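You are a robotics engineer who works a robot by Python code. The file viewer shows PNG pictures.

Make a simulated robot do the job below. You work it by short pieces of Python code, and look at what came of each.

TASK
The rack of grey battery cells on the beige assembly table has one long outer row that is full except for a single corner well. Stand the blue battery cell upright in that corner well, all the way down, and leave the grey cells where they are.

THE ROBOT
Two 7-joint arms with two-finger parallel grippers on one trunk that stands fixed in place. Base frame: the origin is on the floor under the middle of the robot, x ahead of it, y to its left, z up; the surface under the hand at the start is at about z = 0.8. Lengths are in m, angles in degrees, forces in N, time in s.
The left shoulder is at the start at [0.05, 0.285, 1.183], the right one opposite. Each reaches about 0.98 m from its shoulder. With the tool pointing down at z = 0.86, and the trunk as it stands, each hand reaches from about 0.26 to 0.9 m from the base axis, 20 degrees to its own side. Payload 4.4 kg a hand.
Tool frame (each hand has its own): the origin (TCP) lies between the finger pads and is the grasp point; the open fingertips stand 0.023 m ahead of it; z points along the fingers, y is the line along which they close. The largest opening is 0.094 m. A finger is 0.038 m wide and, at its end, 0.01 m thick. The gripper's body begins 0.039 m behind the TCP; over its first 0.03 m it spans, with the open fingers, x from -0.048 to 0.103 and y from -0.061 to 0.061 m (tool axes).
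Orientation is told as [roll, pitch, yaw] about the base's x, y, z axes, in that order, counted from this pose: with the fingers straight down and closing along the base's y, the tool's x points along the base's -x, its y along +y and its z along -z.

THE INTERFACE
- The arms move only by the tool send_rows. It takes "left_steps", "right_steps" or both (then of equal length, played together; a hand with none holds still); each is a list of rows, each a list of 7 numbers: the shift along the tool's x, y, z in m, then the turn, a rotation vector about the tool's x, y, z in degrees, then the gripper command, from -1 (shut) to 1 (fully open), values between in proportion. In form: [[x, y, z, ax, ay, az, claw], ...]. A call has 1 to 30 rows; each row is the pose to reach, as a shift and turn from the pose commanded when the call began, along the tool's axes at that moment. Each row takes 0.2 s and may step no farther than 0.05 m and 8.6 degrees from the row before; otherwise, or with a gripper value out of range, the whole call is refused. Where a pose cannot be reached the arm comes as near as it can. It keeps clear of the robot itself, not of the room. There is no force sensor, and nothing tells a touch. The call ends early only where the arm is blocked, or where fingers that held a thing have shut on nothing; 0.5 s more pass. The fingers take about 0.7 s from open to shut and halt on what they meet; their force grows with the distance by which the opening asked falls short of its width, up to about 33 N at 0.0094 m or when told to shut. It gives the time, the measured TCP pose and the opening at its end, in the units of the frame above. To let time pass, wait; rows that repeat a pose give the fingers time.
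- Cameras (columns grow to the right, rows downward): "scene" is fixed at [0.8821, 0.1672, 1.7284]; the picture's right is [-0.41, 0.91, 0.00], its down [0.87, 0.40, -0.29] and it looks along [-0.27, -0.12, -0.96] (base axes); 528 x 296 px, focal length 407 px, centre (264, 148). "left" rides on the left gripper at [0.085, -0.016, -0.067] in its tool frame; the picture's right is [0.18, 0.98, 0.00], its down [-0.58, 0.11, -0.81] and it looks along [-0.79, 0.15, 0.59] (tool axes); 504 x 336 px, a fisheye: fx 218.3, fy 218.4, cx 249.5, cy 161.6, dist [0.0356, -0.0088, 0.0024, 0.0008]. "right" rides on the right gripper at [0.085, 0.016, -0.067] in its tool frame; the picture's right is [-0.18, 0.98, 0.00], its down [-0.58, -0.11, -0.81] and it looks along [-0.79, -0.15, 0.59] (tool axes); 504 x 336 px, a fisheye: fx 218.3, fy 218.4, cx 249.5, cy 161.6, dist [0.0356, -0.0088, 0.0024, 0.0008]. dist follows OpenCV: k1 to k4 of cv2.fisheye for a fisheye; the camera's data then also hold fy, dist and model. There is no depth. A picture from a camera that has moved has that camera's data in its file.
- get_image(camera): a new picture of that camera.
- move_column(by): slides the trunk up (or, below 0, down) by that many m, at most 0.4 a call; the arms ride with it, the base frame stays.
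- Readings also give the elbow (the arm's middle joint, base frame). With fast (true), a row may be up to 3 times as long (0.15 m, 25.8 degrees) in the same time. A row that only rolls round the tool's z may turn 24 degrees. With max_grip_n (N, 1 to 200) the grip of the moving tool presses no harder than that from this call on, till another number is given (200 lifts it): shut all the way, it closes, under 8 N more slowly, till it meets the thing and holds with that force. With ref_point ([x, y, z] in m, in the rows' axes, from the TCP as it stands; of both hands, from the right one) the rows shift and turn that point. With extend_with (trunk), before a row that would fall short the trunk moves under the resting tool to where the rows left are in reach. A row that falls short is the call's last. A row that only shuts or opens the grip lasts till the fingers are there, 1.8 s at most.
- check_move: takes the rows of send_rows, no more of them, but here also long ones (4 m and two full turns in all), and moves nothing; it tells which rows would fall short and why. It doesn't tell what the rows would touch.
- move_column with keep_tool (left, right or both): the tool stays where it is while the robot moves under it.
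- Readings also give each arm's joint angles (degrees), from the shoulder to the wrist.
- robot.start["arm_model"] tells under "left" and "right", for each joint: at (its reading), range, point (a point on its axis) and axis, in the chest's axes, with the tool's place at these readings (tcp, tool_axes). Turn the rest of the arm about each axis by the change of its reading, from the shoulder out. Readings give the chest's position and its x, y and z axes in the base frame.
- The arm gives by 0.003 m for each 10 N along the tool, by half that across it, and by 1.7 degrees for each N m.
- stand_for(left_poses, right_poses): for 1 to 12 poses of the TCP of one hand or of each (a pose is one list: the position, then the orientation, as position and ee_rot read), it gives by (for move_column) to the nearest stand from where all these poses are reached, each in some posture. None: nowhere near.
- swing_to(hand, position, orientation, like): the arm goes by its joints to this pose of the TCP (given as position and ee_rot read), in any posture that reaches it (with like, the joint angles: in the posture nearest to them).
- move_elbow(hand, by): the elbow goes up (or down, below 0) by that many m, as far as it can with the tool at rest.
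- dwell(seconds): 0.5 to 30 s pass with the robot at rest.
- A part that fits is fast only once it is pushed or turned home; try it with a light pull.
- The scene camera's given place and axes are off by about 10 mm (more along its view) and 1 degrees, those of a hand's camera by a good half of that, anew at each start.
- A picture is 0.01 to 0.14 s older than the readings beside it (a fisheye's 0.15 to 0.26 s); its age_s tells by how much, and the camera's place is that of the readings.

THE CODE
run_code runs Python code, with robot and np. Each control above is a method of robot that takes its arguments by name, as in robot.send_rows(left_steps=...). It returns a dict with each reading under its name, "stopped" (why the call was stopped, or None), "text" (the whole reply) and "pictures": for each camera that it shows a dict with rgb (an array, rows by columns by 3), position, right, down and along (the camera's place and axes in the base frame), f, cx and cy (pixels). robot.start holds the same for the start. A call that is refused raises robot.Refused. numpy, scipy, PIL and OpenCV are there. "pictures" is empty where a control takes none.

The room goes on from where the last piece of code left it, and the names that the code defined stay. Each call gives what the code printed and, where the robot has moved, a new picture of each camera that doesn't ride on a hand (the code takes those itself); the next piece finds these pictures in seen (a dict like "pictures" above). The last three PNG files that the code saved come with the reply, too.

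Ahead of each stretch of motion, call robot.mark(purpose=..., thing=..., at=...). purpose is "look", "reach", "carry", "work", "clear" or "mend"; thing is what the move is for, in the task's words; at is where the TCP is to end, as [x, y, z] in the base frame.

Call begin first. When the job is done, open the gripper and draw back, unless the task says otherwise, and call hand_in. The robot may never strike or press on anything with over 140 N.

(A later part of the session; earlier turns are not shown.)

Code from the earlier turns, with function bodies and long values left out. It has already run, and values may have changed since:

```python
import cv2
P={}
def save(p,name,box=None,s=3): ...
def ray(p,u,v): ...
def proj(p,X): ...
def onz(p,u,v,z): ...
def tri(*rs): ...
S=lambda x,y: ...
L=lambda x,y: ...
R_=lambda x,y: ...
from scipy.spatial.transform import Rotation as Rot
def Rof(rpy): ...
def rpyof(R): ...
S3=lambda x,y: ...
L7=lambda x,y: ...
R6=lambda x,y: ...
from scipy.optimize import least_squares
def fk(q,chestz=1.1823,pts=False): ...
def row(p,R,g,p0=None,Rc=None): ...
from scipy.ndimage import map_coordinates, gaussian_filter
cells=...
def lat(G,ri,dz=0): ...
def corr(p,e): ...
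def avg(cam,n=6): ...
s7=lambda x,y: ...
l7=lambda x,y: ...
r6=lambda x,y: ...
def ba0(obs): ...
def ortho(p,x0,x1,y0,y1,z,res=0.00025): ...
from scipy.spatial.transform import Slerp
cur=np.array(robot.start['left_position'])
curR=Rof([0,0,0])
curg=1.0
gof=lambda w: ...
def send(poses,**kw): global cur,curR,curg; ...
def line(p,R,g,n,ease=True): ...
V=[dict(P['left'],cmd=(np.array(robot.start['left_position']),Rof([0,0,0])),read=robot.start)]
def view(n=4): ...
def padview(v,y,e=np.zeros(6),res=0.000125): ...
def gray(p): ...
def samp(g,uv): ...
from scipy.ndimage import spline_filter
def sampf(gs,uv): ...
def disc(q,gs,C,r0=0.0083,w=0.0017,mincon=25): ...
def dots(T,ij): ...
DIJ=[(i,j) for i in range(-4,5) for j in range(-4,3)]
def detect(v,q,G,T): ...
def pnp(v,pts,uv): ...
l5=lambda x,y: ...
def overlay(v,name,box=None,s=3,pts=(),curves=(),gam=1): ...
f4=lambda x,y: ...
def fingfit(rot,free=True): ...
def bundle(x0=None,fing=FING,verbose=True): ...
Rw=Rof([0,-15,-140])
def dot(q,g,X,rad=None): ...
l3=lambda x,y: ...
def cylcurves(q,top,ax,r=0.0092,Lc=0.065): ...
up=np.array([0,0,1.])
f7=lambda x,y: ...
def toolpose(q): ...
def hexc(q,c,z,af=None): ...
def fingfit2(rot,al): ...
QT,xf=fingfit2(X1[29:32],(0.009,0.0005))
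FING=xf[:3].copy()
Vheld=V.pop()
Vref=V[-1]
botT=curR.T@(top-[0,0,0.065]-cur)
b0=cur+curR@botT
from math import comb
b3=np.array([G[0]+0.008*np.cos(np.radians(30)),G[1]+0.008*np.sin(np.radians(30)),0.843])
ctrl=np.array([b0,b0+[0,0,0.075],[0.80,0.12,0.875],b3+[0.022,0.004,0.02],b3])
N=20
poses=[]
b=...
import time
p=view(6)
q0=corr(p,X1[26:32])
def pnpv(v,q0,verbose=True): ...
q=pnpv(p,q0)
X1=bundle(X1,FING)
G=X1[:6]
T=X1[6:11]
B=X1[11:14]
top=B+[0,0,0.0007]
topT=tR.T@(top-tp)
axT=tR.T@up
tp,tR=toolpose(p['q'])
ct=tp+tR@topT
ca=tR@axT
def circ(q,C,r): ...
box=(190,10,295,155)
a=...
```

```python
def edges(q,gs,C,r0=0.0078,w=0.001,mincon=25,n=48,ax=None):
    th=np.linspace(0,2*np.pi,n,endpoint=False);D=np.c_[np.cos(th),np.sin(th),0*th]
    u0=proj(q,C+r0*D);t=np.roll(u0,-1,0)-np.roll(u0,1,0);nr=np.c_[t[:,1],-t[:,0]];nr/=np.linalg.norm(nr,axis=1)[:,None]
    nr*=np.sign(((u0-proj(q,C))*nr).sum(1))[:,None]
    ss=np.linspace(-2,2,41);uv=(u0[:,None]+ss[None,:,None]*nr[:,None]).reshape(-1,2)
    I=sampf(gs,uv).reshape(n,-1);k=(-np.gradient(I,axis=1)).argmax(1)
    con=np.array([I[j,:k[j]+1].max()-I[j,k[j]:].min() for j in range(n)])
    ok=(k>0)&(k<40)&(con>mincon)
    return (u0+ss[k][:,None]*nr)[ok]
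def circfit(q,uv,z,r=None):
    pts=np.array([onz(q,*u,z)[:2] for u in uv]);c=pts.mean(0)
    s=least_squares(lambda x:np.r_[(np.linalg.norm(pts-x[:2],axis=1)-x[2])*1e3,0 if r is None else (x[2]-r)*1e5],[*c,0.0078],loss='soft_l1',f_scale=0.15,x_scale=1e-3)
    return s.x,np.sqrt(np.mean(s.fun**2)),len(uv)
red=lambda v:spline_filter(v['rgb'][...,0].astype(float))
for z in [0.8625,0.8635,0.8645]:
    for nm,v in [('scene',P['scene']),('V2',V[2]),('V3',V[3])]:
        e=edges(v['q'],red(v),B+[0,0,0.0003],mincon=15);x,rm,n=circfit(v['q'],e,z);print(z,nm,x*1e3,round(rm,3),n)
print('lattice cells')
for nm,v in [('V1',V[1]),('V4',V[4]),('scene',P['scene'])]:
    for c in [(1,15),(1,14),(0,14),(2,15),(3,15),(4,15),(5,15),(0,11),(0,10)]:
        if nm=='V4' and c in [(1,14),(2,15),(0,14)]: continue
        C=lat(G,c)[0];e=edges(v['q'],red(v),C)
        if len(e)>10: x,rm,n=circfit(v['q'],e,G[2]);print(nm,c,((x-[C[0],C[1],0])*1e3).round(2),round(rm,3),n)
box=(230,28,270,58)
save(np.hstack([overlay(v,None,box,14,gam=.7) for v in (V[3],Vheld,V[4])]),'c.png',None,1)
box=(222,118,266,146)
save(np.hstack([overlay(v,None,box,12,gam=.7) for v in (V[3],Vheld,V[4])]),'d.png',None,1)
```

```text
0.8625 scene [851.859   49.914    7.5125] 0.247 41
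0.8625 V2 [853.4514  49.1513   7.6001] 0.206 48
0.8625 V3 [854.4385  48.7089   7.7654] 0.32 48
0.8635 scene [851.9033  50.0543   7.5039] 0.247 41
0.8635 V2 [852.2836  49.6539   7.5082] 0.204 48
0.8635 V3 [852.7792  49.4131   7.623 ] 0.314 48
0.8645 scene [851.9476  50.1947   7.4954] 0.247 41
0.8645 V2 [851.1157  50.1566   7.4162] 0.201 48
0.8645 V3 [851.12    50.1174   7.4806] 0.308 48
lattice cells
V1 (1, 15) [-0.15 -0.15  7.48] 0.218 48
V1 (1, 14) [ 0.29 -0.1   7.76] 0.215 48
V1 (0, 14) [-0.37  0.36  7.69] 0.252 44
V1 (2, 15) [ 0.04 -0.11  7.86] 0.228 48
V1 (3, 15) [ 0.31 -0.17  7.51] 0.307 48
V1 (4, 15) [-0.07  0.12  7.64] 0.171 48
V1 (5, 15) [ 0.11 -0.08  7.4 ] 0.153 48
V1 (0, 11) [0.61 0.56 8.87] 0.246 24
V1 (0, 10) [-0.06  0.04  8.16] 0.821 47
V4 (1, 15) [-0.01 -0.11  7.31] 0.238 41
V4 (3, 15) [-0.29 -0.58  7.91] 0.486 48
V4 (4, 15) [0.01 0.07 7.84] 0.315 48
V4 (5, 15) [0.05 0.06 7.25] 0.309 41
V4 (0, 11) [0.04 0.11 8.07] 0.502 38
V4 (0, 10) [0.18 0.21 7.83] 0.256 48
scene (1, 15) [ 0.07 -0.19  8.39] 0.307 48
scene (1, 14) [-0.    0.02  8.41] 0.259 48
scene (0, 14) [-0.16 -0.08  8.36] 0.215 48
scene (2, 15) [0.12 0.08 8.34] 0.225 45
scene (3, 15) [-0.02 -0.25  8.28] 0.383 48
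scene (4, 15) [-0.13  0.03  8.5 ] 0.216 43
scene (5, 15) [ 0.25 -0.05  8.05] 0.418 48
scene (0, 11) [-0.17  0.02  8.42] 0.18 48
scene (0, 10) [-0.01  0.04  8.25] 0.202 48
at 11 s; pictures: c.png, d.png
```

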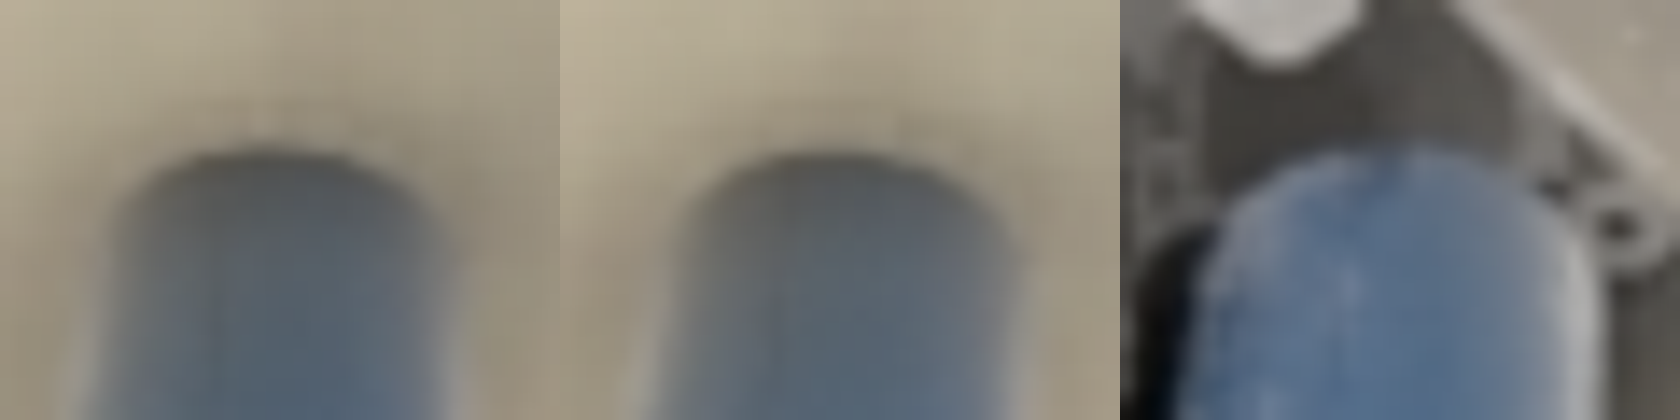

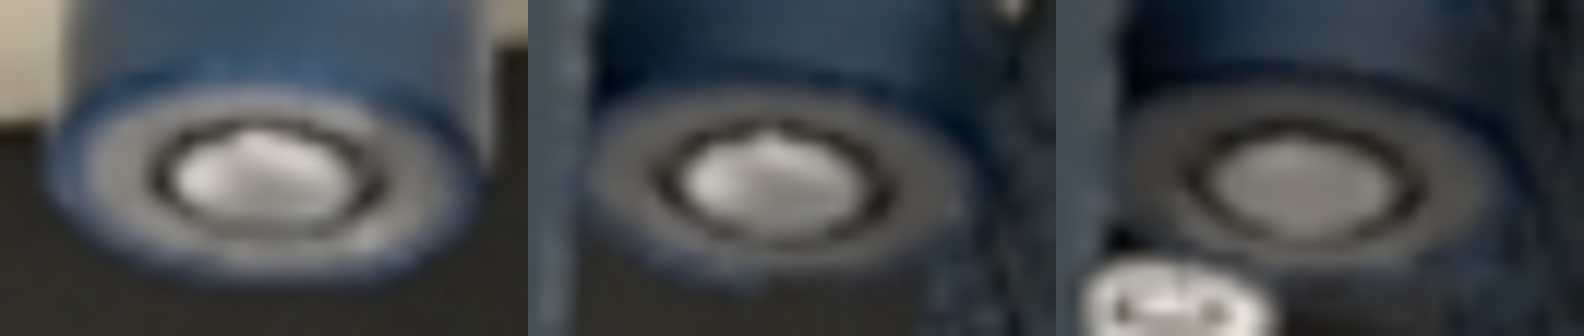

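```python
top=np.array([0.8517,0.04995,0.8642])
tp,tR=toolpose(Vref['q']);topT=tR.T@(top-tp);axT=tR.T@up;print(topT,axT)
def unroll(v,topT,axT,ls=np.arange(0.0,0.07,0.00025),ws=np.arange(-0.013,0.013,0.0001)):
    e1=QT['position']-topT;e1=e1-axT*(e1@axT);e1/=np.linalg.norm(e1);e2=np.cross(e1,axT)
    X=topT-ls[:,None,None]*axT+ws[None,:,None]*e2
    uv=proj(QT,X.reshape(-1,3)).astype(np.float32).reshape(len(ls),len(ws),2)
    return cv2.remap(v['rgb'].astype(np.float32),uv[...,0],uv[...,1],cv2.INTER_CUBIC),ls,ws,e2
ims=[]
for v in (V[3],Vheld,V[4]):
    im,ls,ws,e2=unroll(v,topT,axT);print(e2)
    out=[]
    for l in np.arange(0.015,0.062,0.009):
        sl=im[(ls>l-0.003)&(ls<l+0.003)].mean(0);bl=(sl[:,2]-sl[:,0])/sl.sum(1)
        d=np.gradient(gaussian_filter(bl,2));gl=np.linalg.norm(np.gradient(gaussian_filter(sl,(2,0)),axis=0),axis=1)
        m1=(ws<-0.0075)&(ws>-0.011);m2=(ws>0.0075)&(ws<0.011)
        g=sl.mean(1);sm=gaussian_filter(g,2)-gaussian_filter(g,10);m3=(ws>-0.005)&(ws<0)
        out.append([l*1e3,ws[m1][gl[m1].argmax()]*1e3,ws[m2][gl[m2].argmax()]*1e3,ws[d.argmax()]*1e3,ws[d.argmin()]*1e3,ws[m3][sm[m3].argmin()]*1e3])
    print(np.round(out,2))
    im=(np.clip(im/255,0,1)**.7*255).astype(np.uint8);im=cv2.resize(im,(520,980))
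    for w in (-0.0092,0,0.0092): cv2.line(im,(int((w+.013)*2e4),0),(int((w+.013)*2e4),980),(255,0,0),1)
    ims.append(im)
save(np.hstack(ims),'c.png',None,1)
```

```text
[0.0008 0.0006 0.0143] [-0.259   0.0005 -0.9659]
[ 0.1177  0.9926 -0.031 ]
[[15.  -9.   8.7 -8.2  8.2 -3. ]
 [24.  -8.8  8.8 -8.1  8.2 -2.9]
 [33.  -8.6  8.7 -8.1  8.1 -2.8]
 [42.  -8.7  8.5 -8.3  7.9 -2.9]
 [51.  -8.4  8.  -8.3  7.8 -2.9]
 [60.  -7.9  7.7 -7.1  8.4 -2.7]]
[ 0.1177  0.9926 -0.031 ]
[[ 15.   -8.5   8.4  11.3   7.3  -3.7]
 [ 24.  -10.4   8.2  -8.6   7.7  -3.5]
 [ 33.   -9.1   8.6  -8.5   8.   -3.4]
 [ 42.   -8.6   8.4  -8.2   7.9  -3.2]
 [ 51.   -8.4   8.   -8.3   7.8  -3. ]
 [ 60.   -7.8   7.8  -6.5   7.7  -2.7]]
[ 0.1177  0.9926 -0.031 ]
[[ 15.   -9.8   9.4  10.1   7.2  -3.6]
 [ 24.  -10.1   8.7  -8.7   8.   -3.5]
 [ 33.   -9.9   9.2 -11.  -10.3  -3.4]
 [ 42.   -9.6   9.3 -11.1 -10.4  -3.2]
 [ 51.   -9.4   9.3 -10.8 -10.1  -2.9]
 [ 60.   -9.3   9.6 -10.7  -9.7  -2.7]]
at 11 s; pictures: c.png
```

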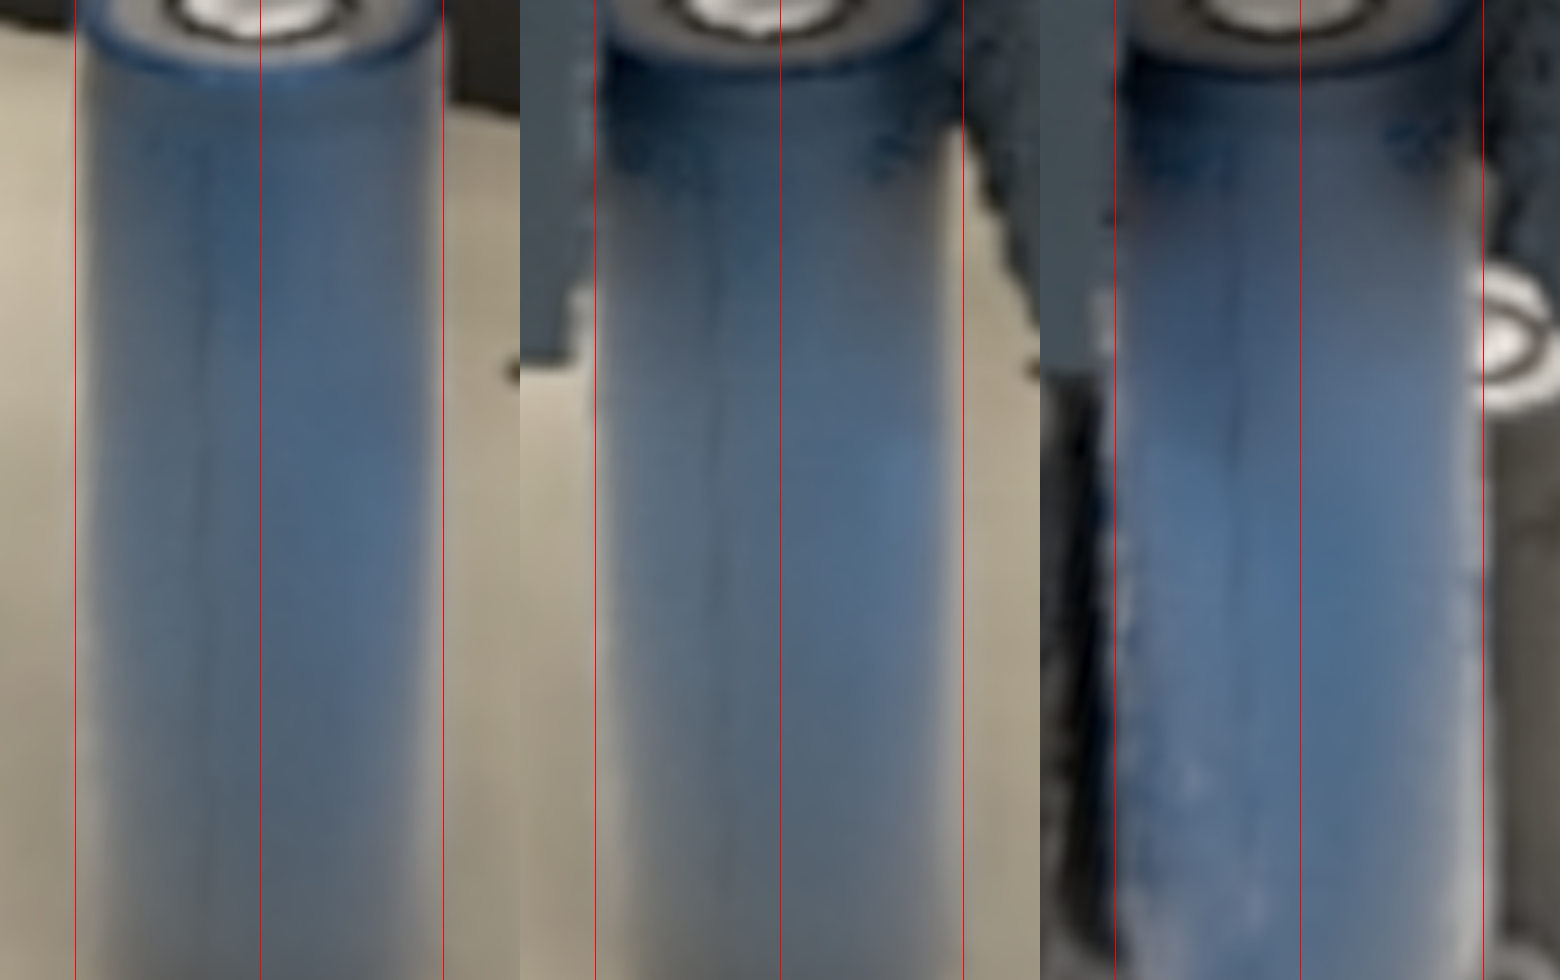

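```python
tH=topT-0.00085*e2+0.0002*axT;bH=topT-0.065*axT+0.0001*e2+0.0002*axT;aH=(tH-bH)/np.linalg.norm(tH-bH)
def state(q):
    tp,tR=toolpose(q);t=tp+tR@tH;b=tp+tR@bH
    print('top-well mm',((t-G[:3])*1e3).round(2),'bottom-well mm',((b-[G[0],G[1],0.8197])*1e3).round(2),'vis-cmd',((tp-cur)*1e3).round(2),rpyof(tR).round(2))
    return tp,tR,t,b
def aim(q,zb,off=(0,0),turn=True):
    tp,tR,t,b=state(q);a=(t-b)/np.linalg.norm(t-b)
    dR=Rot.from_rotvec(np.cross(a,up)*(1 if turn else 0)).as_matrix()
    tgt=np.array([G[0]+off[0],G[1]+off[1],zb])
    return cur+(tgt-dR@tR@bH)-tp,dR@curR
p1,R1=aim(V[4]['q'],0.823)
sl=Slerp([0,1],Rot.from_matrix([curR,R1]));poses=[]
for h,z in zip([.25,.55,.82,.96,1,1,1],[.05,.15,.32,.52,.74,.91,1]):
    poses.append((cur+(p1-cur)*[h,h,z],sl(h).as_matrix(),-1))
r=send(poses);time.sleep(0.5)
def detect2(v,q):
    g=gray(v);gs=spline_filter(g);v['co']=[];v['do']=[]
    for c in cells:
        C=lat(G,c)[0]
        if np.linalg.norm(C-q['position'])>0.24: continue
        e=edges(q,gs,C)
        if len(e)<38: continue
        x,rm,n=circfit(q,e,G[2])
        if rm<0.36 and np.linalg.norm(x[:2]-C[:2])<0.001 and 0.007<x[2]<0.0083: v['co'].append((c,proj(q,[x[0],x[1],G[2]])[0]))
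    for ij in DIJ:
        u=dot(q,g,dots(T,ij))
        if u is not None: v['do'].append((ij,u))
def pnpv(v,q0,verbose=True):
    pts=np.vstack(([lat(G,[a for a,b in v['co']])] if v['co'] else [])+([dots(T,[a for a,b in v['do']])] if v['do'] else []));uv=np.array([b for a,b in v['co']+v['do']])
    s=least_squares(lambda e:(proj(corr(q0,e),pts)-uv).ravel()/0.15,np.zeros(6),x_scale=0.01,loss='cauchy' if verbose else 'soft_l1')
    if verbose: print('pnp',s.x,[a for a,b in v['co']],len(v['do']),'res',np.median(abs(s.fun*.15)).round(2),abs(s.fun*.15).max().round(2))
    return corr(q0,s.x)
W=[]
def look(name='c.png',box=(185,15,300,160)):
    p=view(6);V.pop();W.append(p);q0=corr(p,X1[26:32]);detect2(p,q0);p['co']=[];q=pnpv(p,q0,False);detect2(p,q);q=pnpv(p,q,False);q=pnpv(p,q);p['q']=q
    tp,tR,t,b=state(q)
    a=overlay(p,None,box,7,curves=[(c,(255,0,0)) for c in cylcurves(q,t,t-b)]+[(hexc(q,(0,15),0.8197),(0,255,0))]+[(circ(q,lat(G,c)[0],0.0076),(255,255,0)) for c in [(1,15),(0,14),(2,15),(3,15),(0,13)]],gam=.7)
    save(np.hstack([a,overlay(p,None,box,7,gam=.7)]),name,None,1);return p
p=look();overlay(p,'l.png',pts=[b for a,b in p['co']+p['do']],gam=.7);
```

```text
top-well mm [ 6.92  3.44 41.  ] bottom-well mm [ 7.6   2.62 24.53] vis-cmd [ 0.56 -0.48 -0.87] [   0.14  -15.12 -140.04]
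cmd [0.7537 0.159  0.9027] [  -0.9716  -14.9931 -139.7486] | read [0.7535, 0.1598, 0.9025] [-1.0, -14.7, -139.8] 0.0173 [71.4, 16.3, -69.0, 52.4, 80.4, -96.2, -106.3] [0.0008, 0.0003, 1.1828] stopped None
cam in read tool [ 0.0859 -0.0171 -0.0668] in cmd tool [ 0.0861 -0.0177 -0.0672] [-0.79    0.1495  0.5946] [ 0.1854  0.9826 -0.0009] 3.5477958045786937
pnp [-0.     -0.0001 -0.     -0.0003 -0.      0.    ] [(0, 8), (0, 10), (4, 15)] 17 res 0.05 0.33
top-well mm [-0.23 -0.66 19.1 ] bottom-well mm [-0.05 -0.47  2.62] vis-cmd [ 0.28 -1.18 -1.54] [  -0.85  -14.88 -139.73]
at 13 s; pictures: scene, c.png, l.png
```

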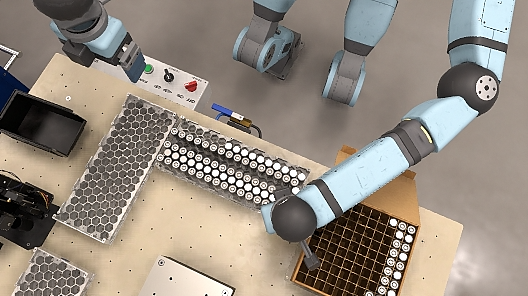

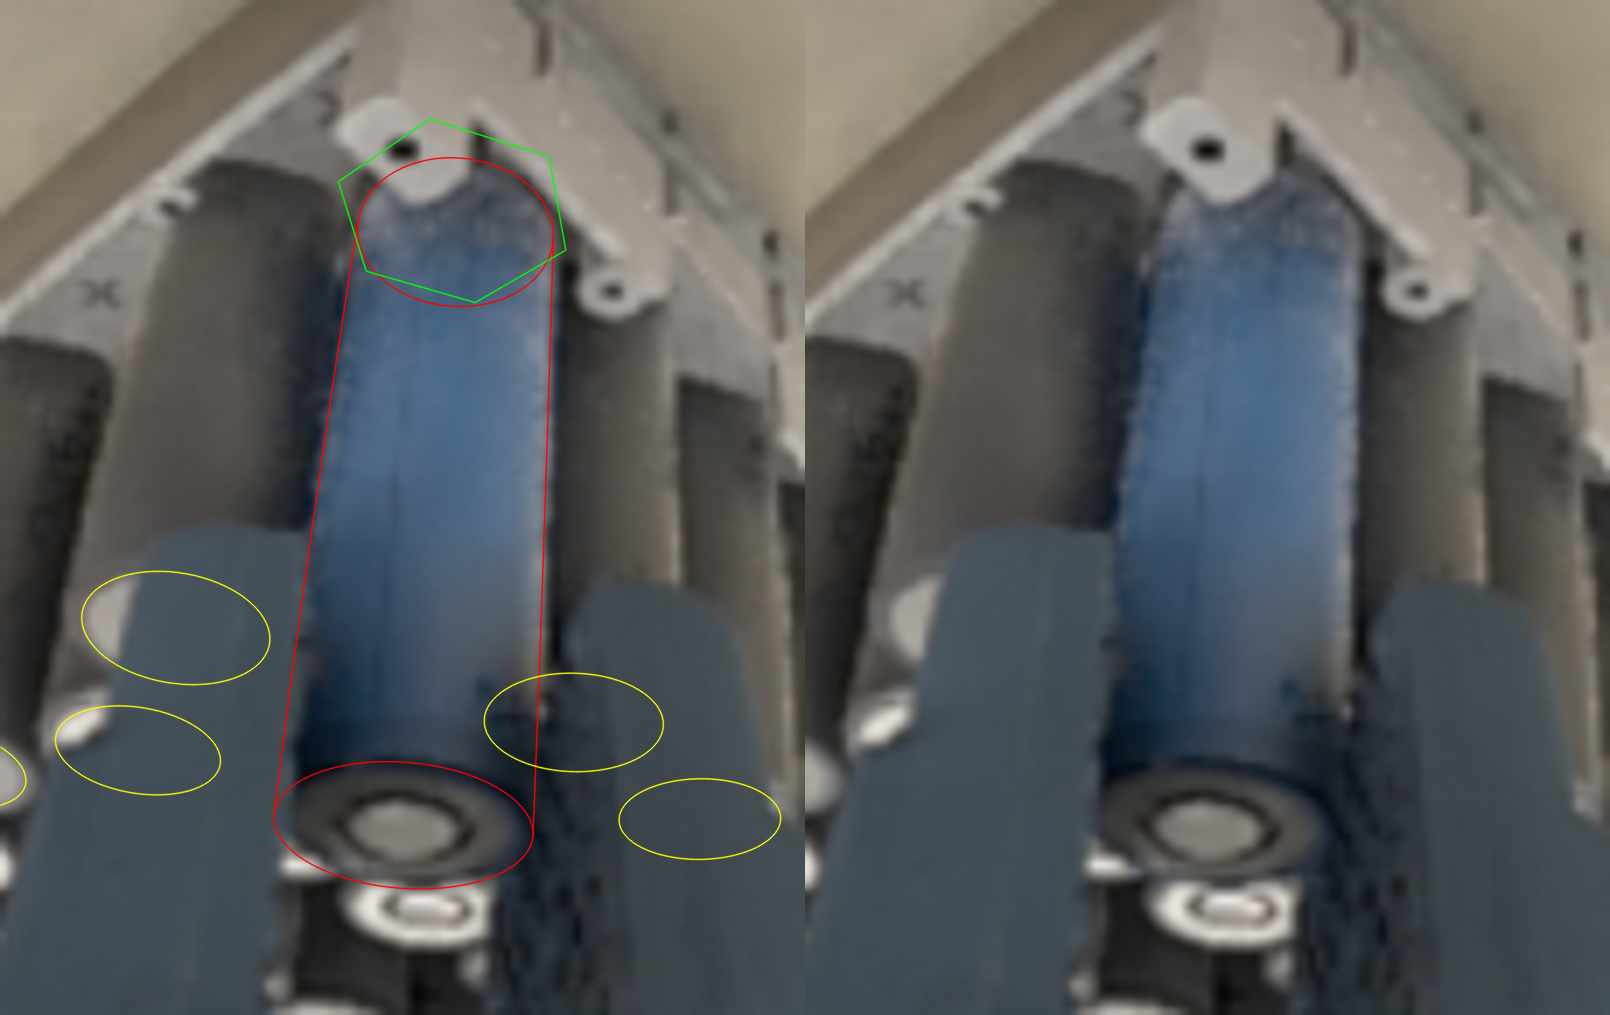

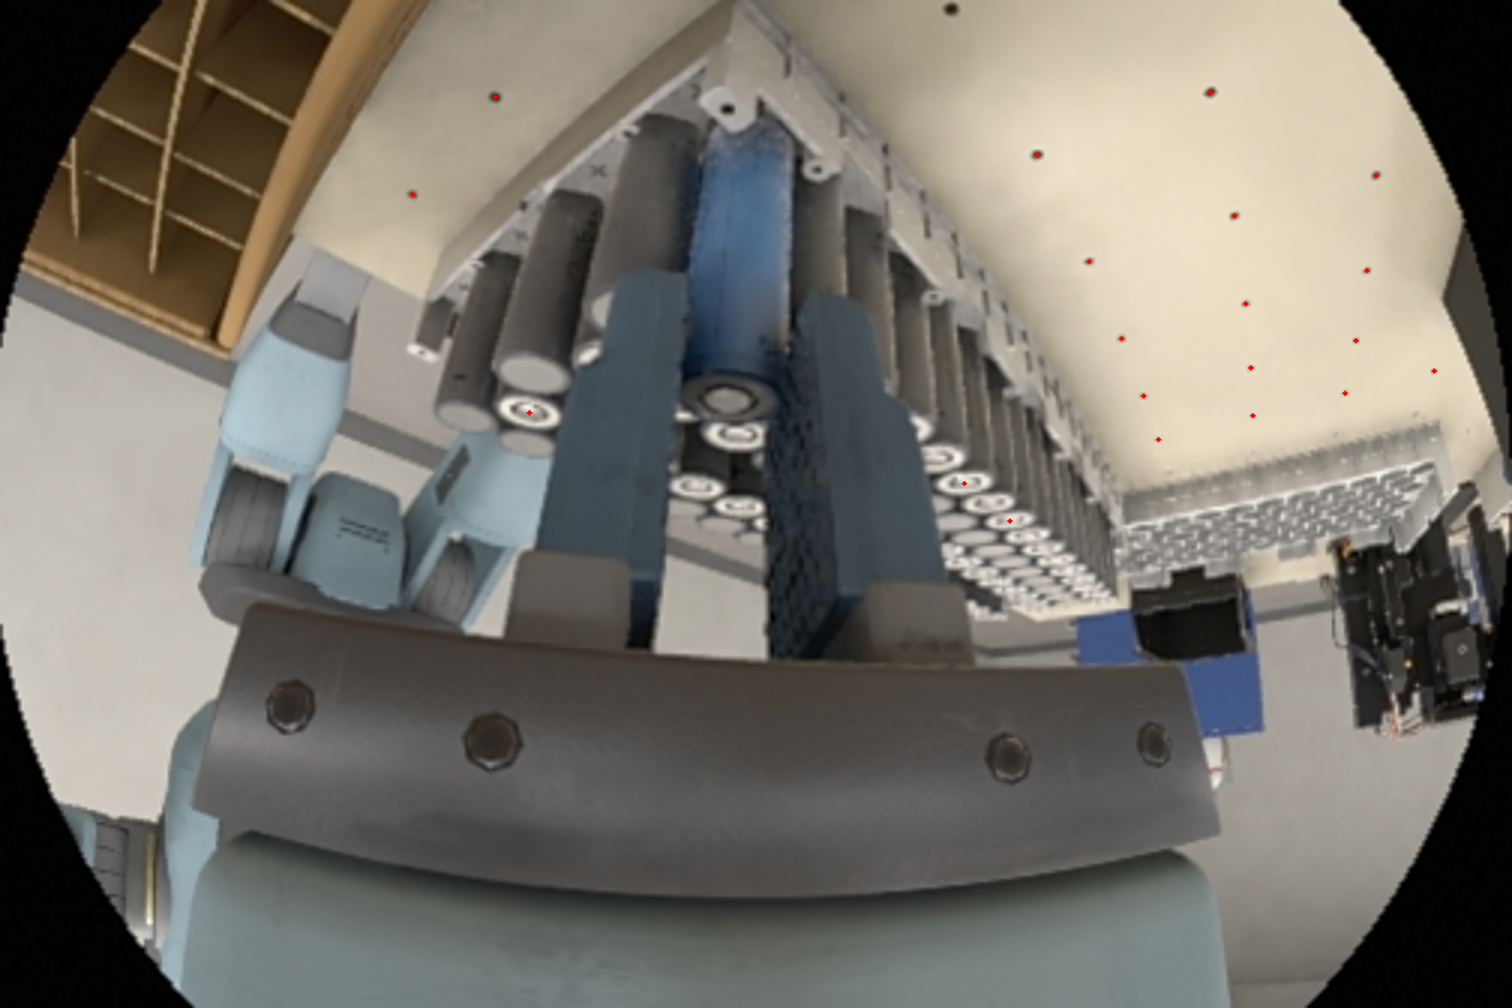

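```python
def fclear(tp,tR,y0=0.0086,y1=0.024):
    xs,ys=np.meshgrid(np.linspace(-0.019,0.019,77),np.r_[np.linspace(y0,y1,20),-np.linspace(y0,y1,20)])
    X=tp+np.c_[xs.ravel(),ys.ravel(),np.full(xs.size,0.023)]@tR.T
    d=np.linalg.norm(X[:,None,:2]-lat(G,cells)[None,:,:2],axis=2).min(1)
    return X[d<0.0092,2].min()-(G[2]+0.0004)
tp,tR,t,b=state(W[-1]['q']);cl=fclear(tp,tR);print('finger clearance',cl)
dz=cl-0.0008
p1=cur+[0.00005,0.00045,-dz]
poses=[(cur+(p1-cur)*[h,h,z],curR,-1) for h,z in zip([.8,1,1,1,1,1],[.08,.22,.4,.6,.82,1])]
robot.mark(purpose='carry',thing='blue battery cell',at=p1.tolist())
r=send(poses);time.sleep(0.5)
p=look();tp,tR,t,b=state(p['q']);print('finger clearance',fclear(tp,tR))
box=(222,118,266,146)
save(np.hstack([overlay(v,None,box,12,gam=.7) for v in (V[4],W[-2],W[-1])]),'d.png',None,1)
```

```text
top-well mm [-0.23 -0.66 19.1 ] bottom-well mm [-0.05 -0.47  2.62] vis-cmd [ 0.28 -1.18 -1.54] [  -0.85  -14.88 -139.73]
finger clearance 0.009149729900037484
cmd [0.7537 0.1594 0.8944] [  -0.9716  -14.9931 -139.7486] | read [0.7539, 0.159, 0.8937] [-1.0, -14.8, -139.7] 0.0173 [70.9, 15.9, -69.1, 51.7, 80.0, -95.5, -106.8] [0.0009, 0.0003, 1.1828] stopped None
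cam in read tool [ 0.0857 -0.0185 -0.0668] in cmd tool [ 0.0855 -0.0181 -0.0664] [-0.7896  0.1493  0.5952] [ 0.1852  0.9827 -0.0009] 2.6905831049268873
pnp [ 0.      0.     -0.      0.     -0.0001 -0.    ] [] 18 res 0.05 0.27
top-well mm [-0.66 -0.1  11.22] bottom-well mm [-0.42  0.05 -5.27] vis-cmd [-0.21 -1.06 -1.07] [  -0.79  -14.86 -139.74]
top-well mm [-0.66 -0.1  11.22] bottom-well mm [-0.42  0.05 -5.27] vis-cmd [-0.21 -1.06 -1.07] [  -0.79  -14.86 -139.74]
finger clearance 0.0012401320020907214
at 14 s; pictures: scene, c.png, d.png
```

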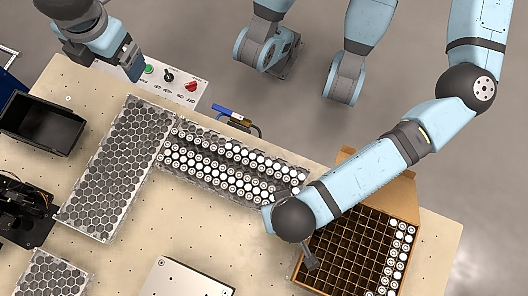

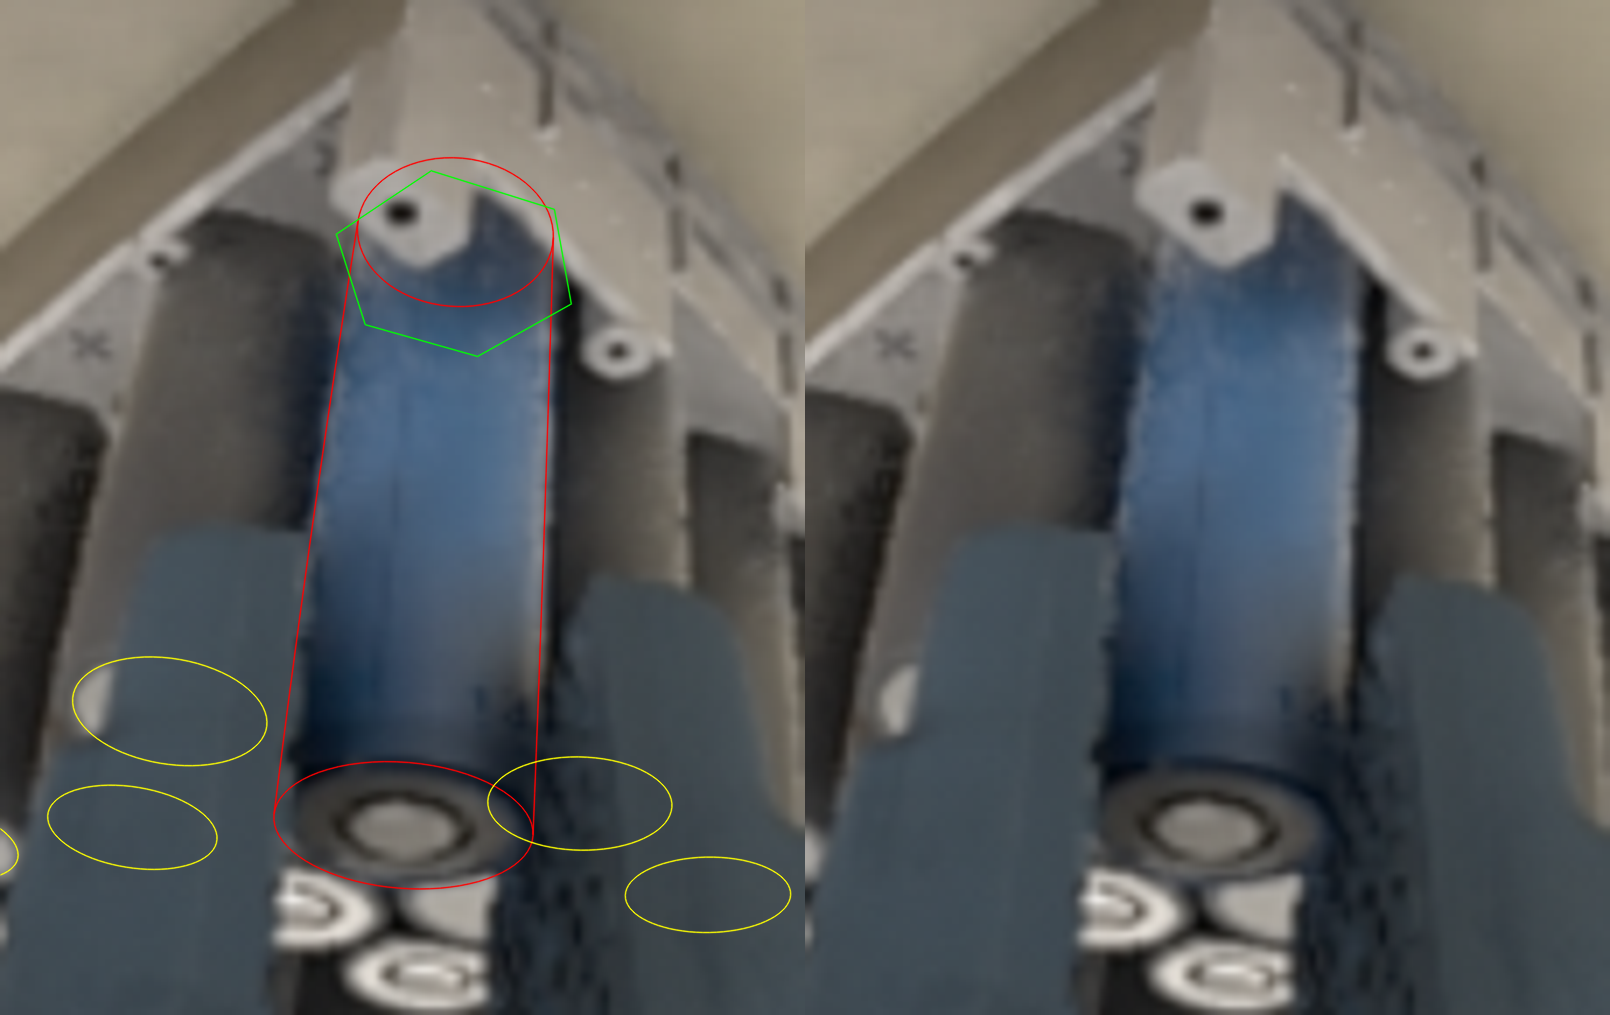

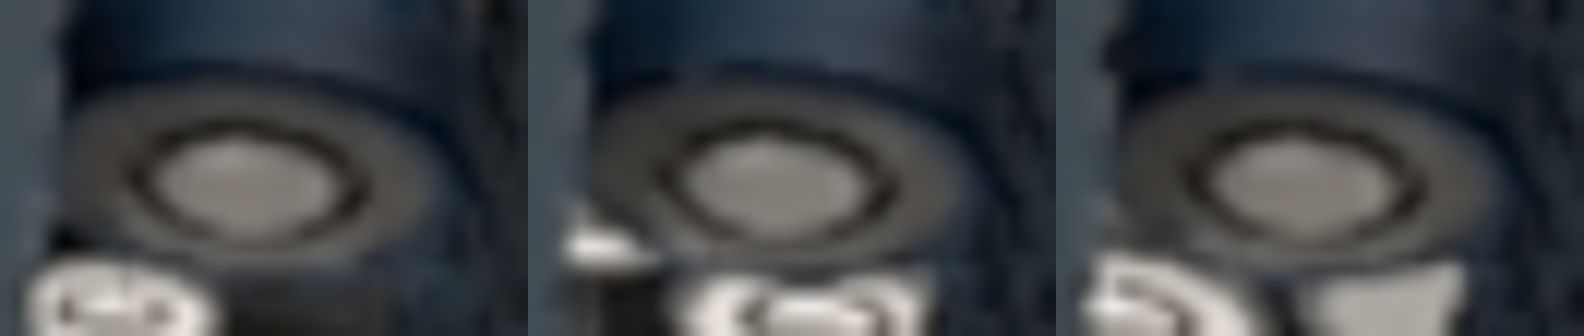

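```python
robot.mark(purpose='clear',thing='blue battery cell',at=cur.tolist())
r=send([(cur,curR,gof(0.023))]);time.sleep(0.6)
p=look();q=p['q']
box=(185,15,300,160)
a=overlay(p,None,box,7,curves=[(c,(255,0,0)) for c in cylcurves(q,G[:3]+[0,0,0.0002],up)],gam=.7)
save(np.hstack([a,overlay(p,None,box,7,gam=.7)]),'c.png',None,1)
```

```text
cmd [0.7537 0.1594 0.8944] [  -0.9716  -14.9931 -139.7486] | read [0.7539, 0.159, 0.8938] [-1.0, -14.8, -139.7] 0.0234 [70.9, 15.9, -69.1, 51.7, 80.0, -95.5, -106.8] [0.0008, 0.0003, 1.1828] stopped None
cam in read tool [ 0.0855 -0.0184 -0.0668] in cmd tool [ 0.0853 -0.018  -0.0665] [-0.7895  0.1491  0.5955] [ 0.1851  0.9827 -0.0007] 4.798914917866343
pnp [-0.      0.0001  0.      0.0003  0.     -0.0001] [(1, 14), (2, 13), (2, 14)] 18 res 0.06 0.51
top-well mm [-0.32 -0.23  9.95] bottom-well mm [-0.12  0.01 -6.54] vis-cmd [ 0.14 -1.21 -2.34] [  -0.88  -14.84 -139.7 ]
at 15 s; pictures: scene, c.png
```

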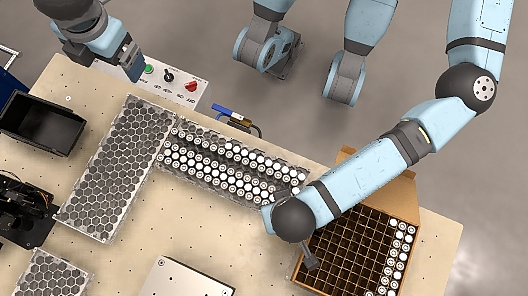

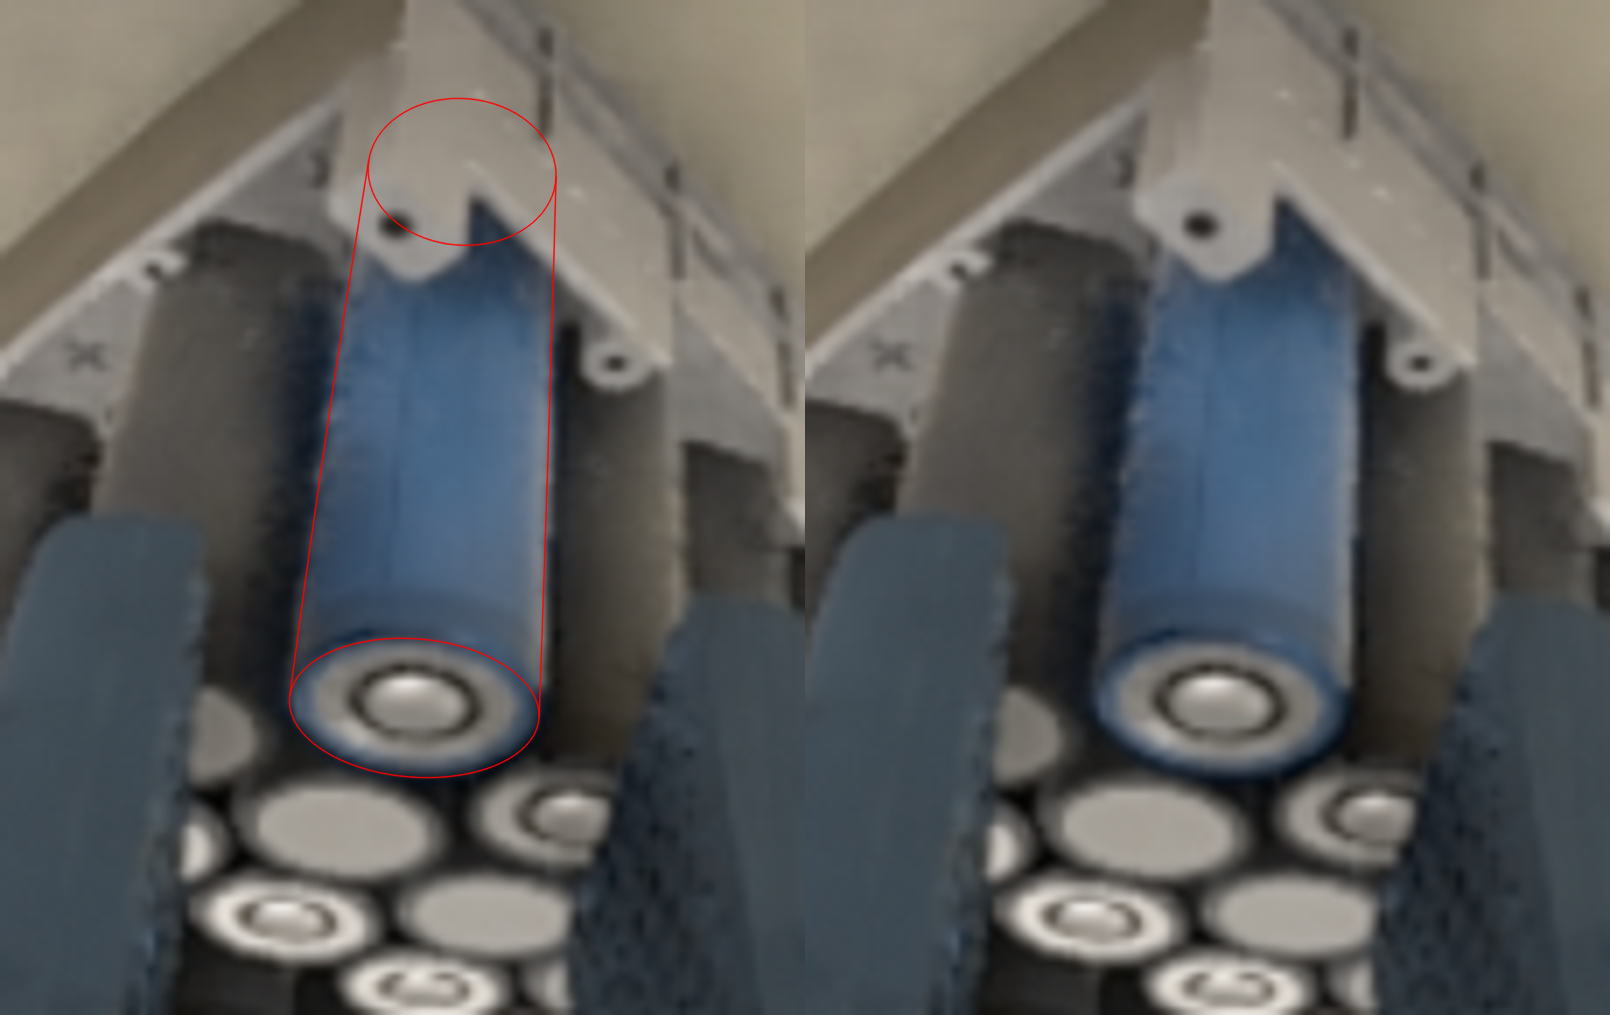

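```python
e=edges(q,red(p),G[:3],r0=0.0075,mincon=15);x,rm,n=circfit(q,e,G[2]);print('blue top vs grid (mm)',(x-[G[0],G[1],0])*1e3,rm,n)
ray1=ray(q,*proj(q,[x[0],x[1],G[2]])[0])
end=np.array([0.745,0.225,1.0]);c0=cur.copy();c1=c0+[0,0,0.07];g0=curg;poses=[]
for k in range(1,9):
    t=k/8;s=0.4*t+0.6*(3*t*t-2*t**3)
    poses.append(((1-s)**2*c0+2*s*(1-s)*c1+s*s*end,curR,g0+(1-g0)*max(0,(k-1)/7)))
robot.mark(purpose='clear',thing='blue battery cell',at=end.tolist())
r=send(poses);time.sleep(0.8)
p=view(6);V.pop();q0=corr(p,X1[26:32]);detect2(p,q0);p['co']=[];q=pnpv(p,q0,False);detect2(p,q);q=pnpv(p,q);p['q']=q
e=edges(q,red(p),G[:3],r0=0.0075,mincon=15);x,rm,n=circfit(q,e,G[2]);print('hand view',(x-[G[0],G[1],0])*1e3,rm,n)
sc=avg('scene',3);qs=P['scene']['q'];e=edges(qs,red(sc),G[:3],r0=0.0075,mincon=15);x,rm,n=circfit(qs,e,G[2]);print('scene view',(x-[G[0],G[1],0])*1e3,rm,n)
X,er=tri(ray1,ray(qs,*proj(qs,[x[0],x[1],G[2]])[0]));print('blue top minus grey-top grid point, mm',(X-G[:3])*1e3,er)
overlay(p,'l.png',gam=.8)
save(np.vstack([overlay(P['scene'],None,(140,105,340,245),5),overlay(sc,None,(140,105,340,245),5)]),'s.png',None,1)
```

```text
blue top vs grid (mm) [0.3754 0.512  7.5497] 0.37496265789929223 48
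cmd [0.745 0.225 1.   ] [  -0.9716  -14.9931 -139.7486] | read [0.7455, 0.2268, 0.999] [-0.9, -14.8, -139.6] 0.0942 [76.5, 24.5, -66.2, 60.3, 84.3, -104.2, -105.2] [0.0007, 0.0004, 1.182] stopped None
cam in read tool [ 0.083  -0.0158 -0.0672] in cmd tool [ 0.0845 -0.0172 -0.0669] [-0.7892  0.1529  0.5948] [ 0.188   0.9822 -0.0029] 4.299815565271563
pnp [-0.      0.0002  0.0002  0.0003  0.0005 -0.0005] [(0, 14), (1, 15), (2, 15), (3, 15)] 17 res 0.04 0.27
hand view [0.0132 0.1814 7.8021] 0.1544242791211089 48
scene view [-0.3499  0.1868  8.4995] 0.20170681790790013 34
blue top minus grey-top grid point, mm [-0.2928  0.0672 -0.4974] [0.0002, 0.0002]
at 17 s; pictures: scene, l.png, s.png
```

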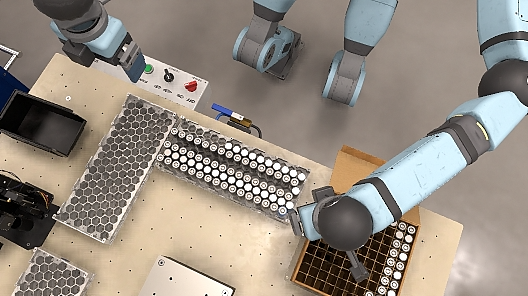

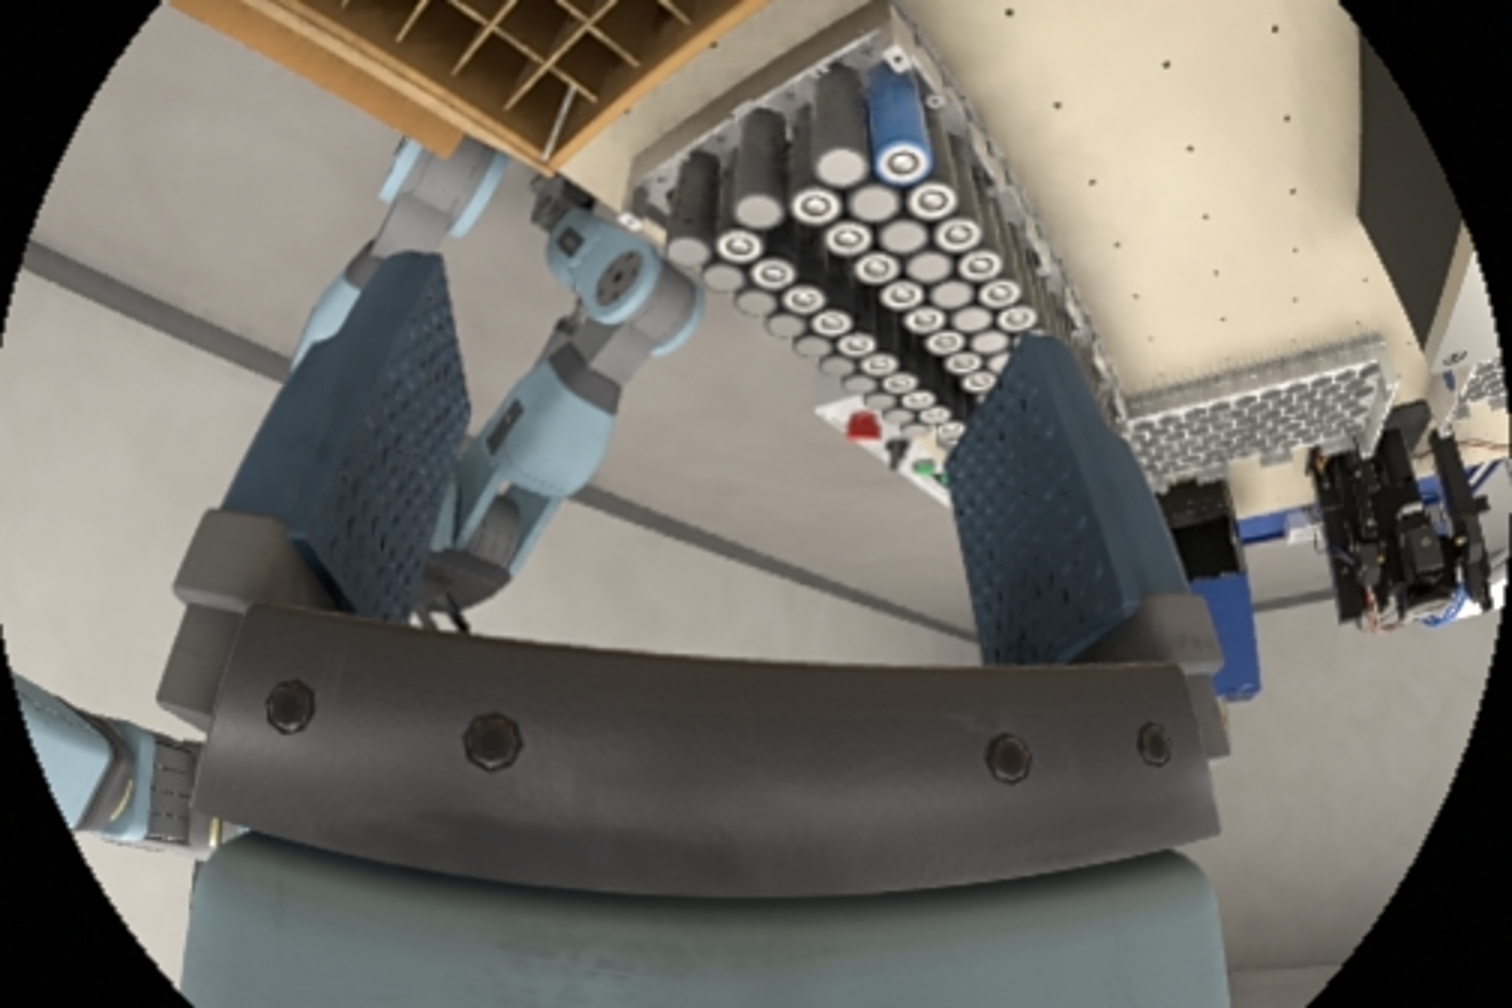

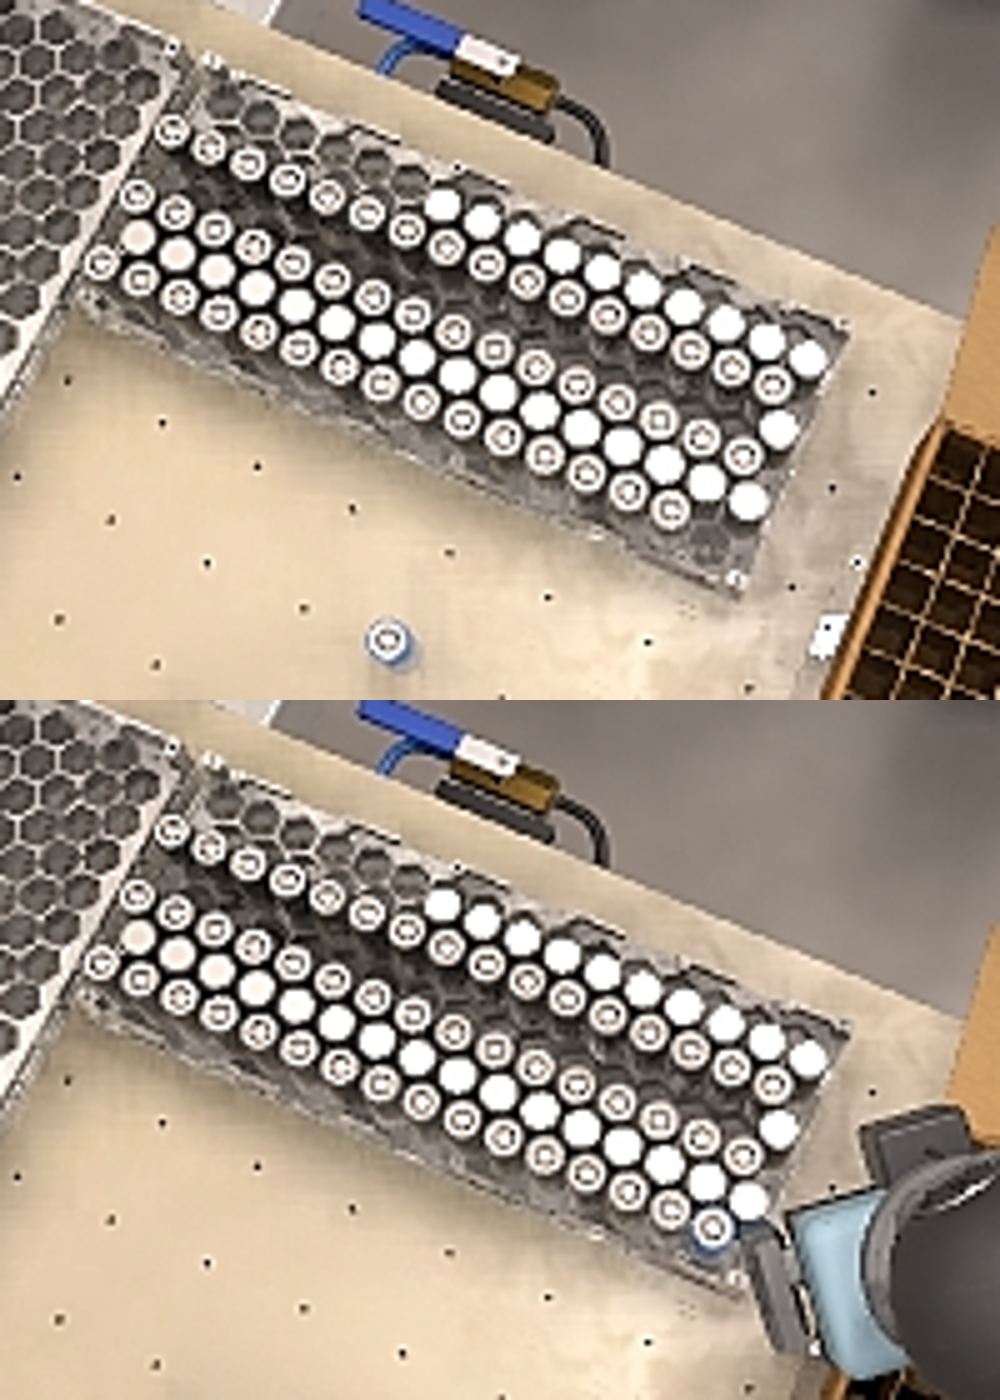

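Request:
hand_in()

```text
Handed in.
```

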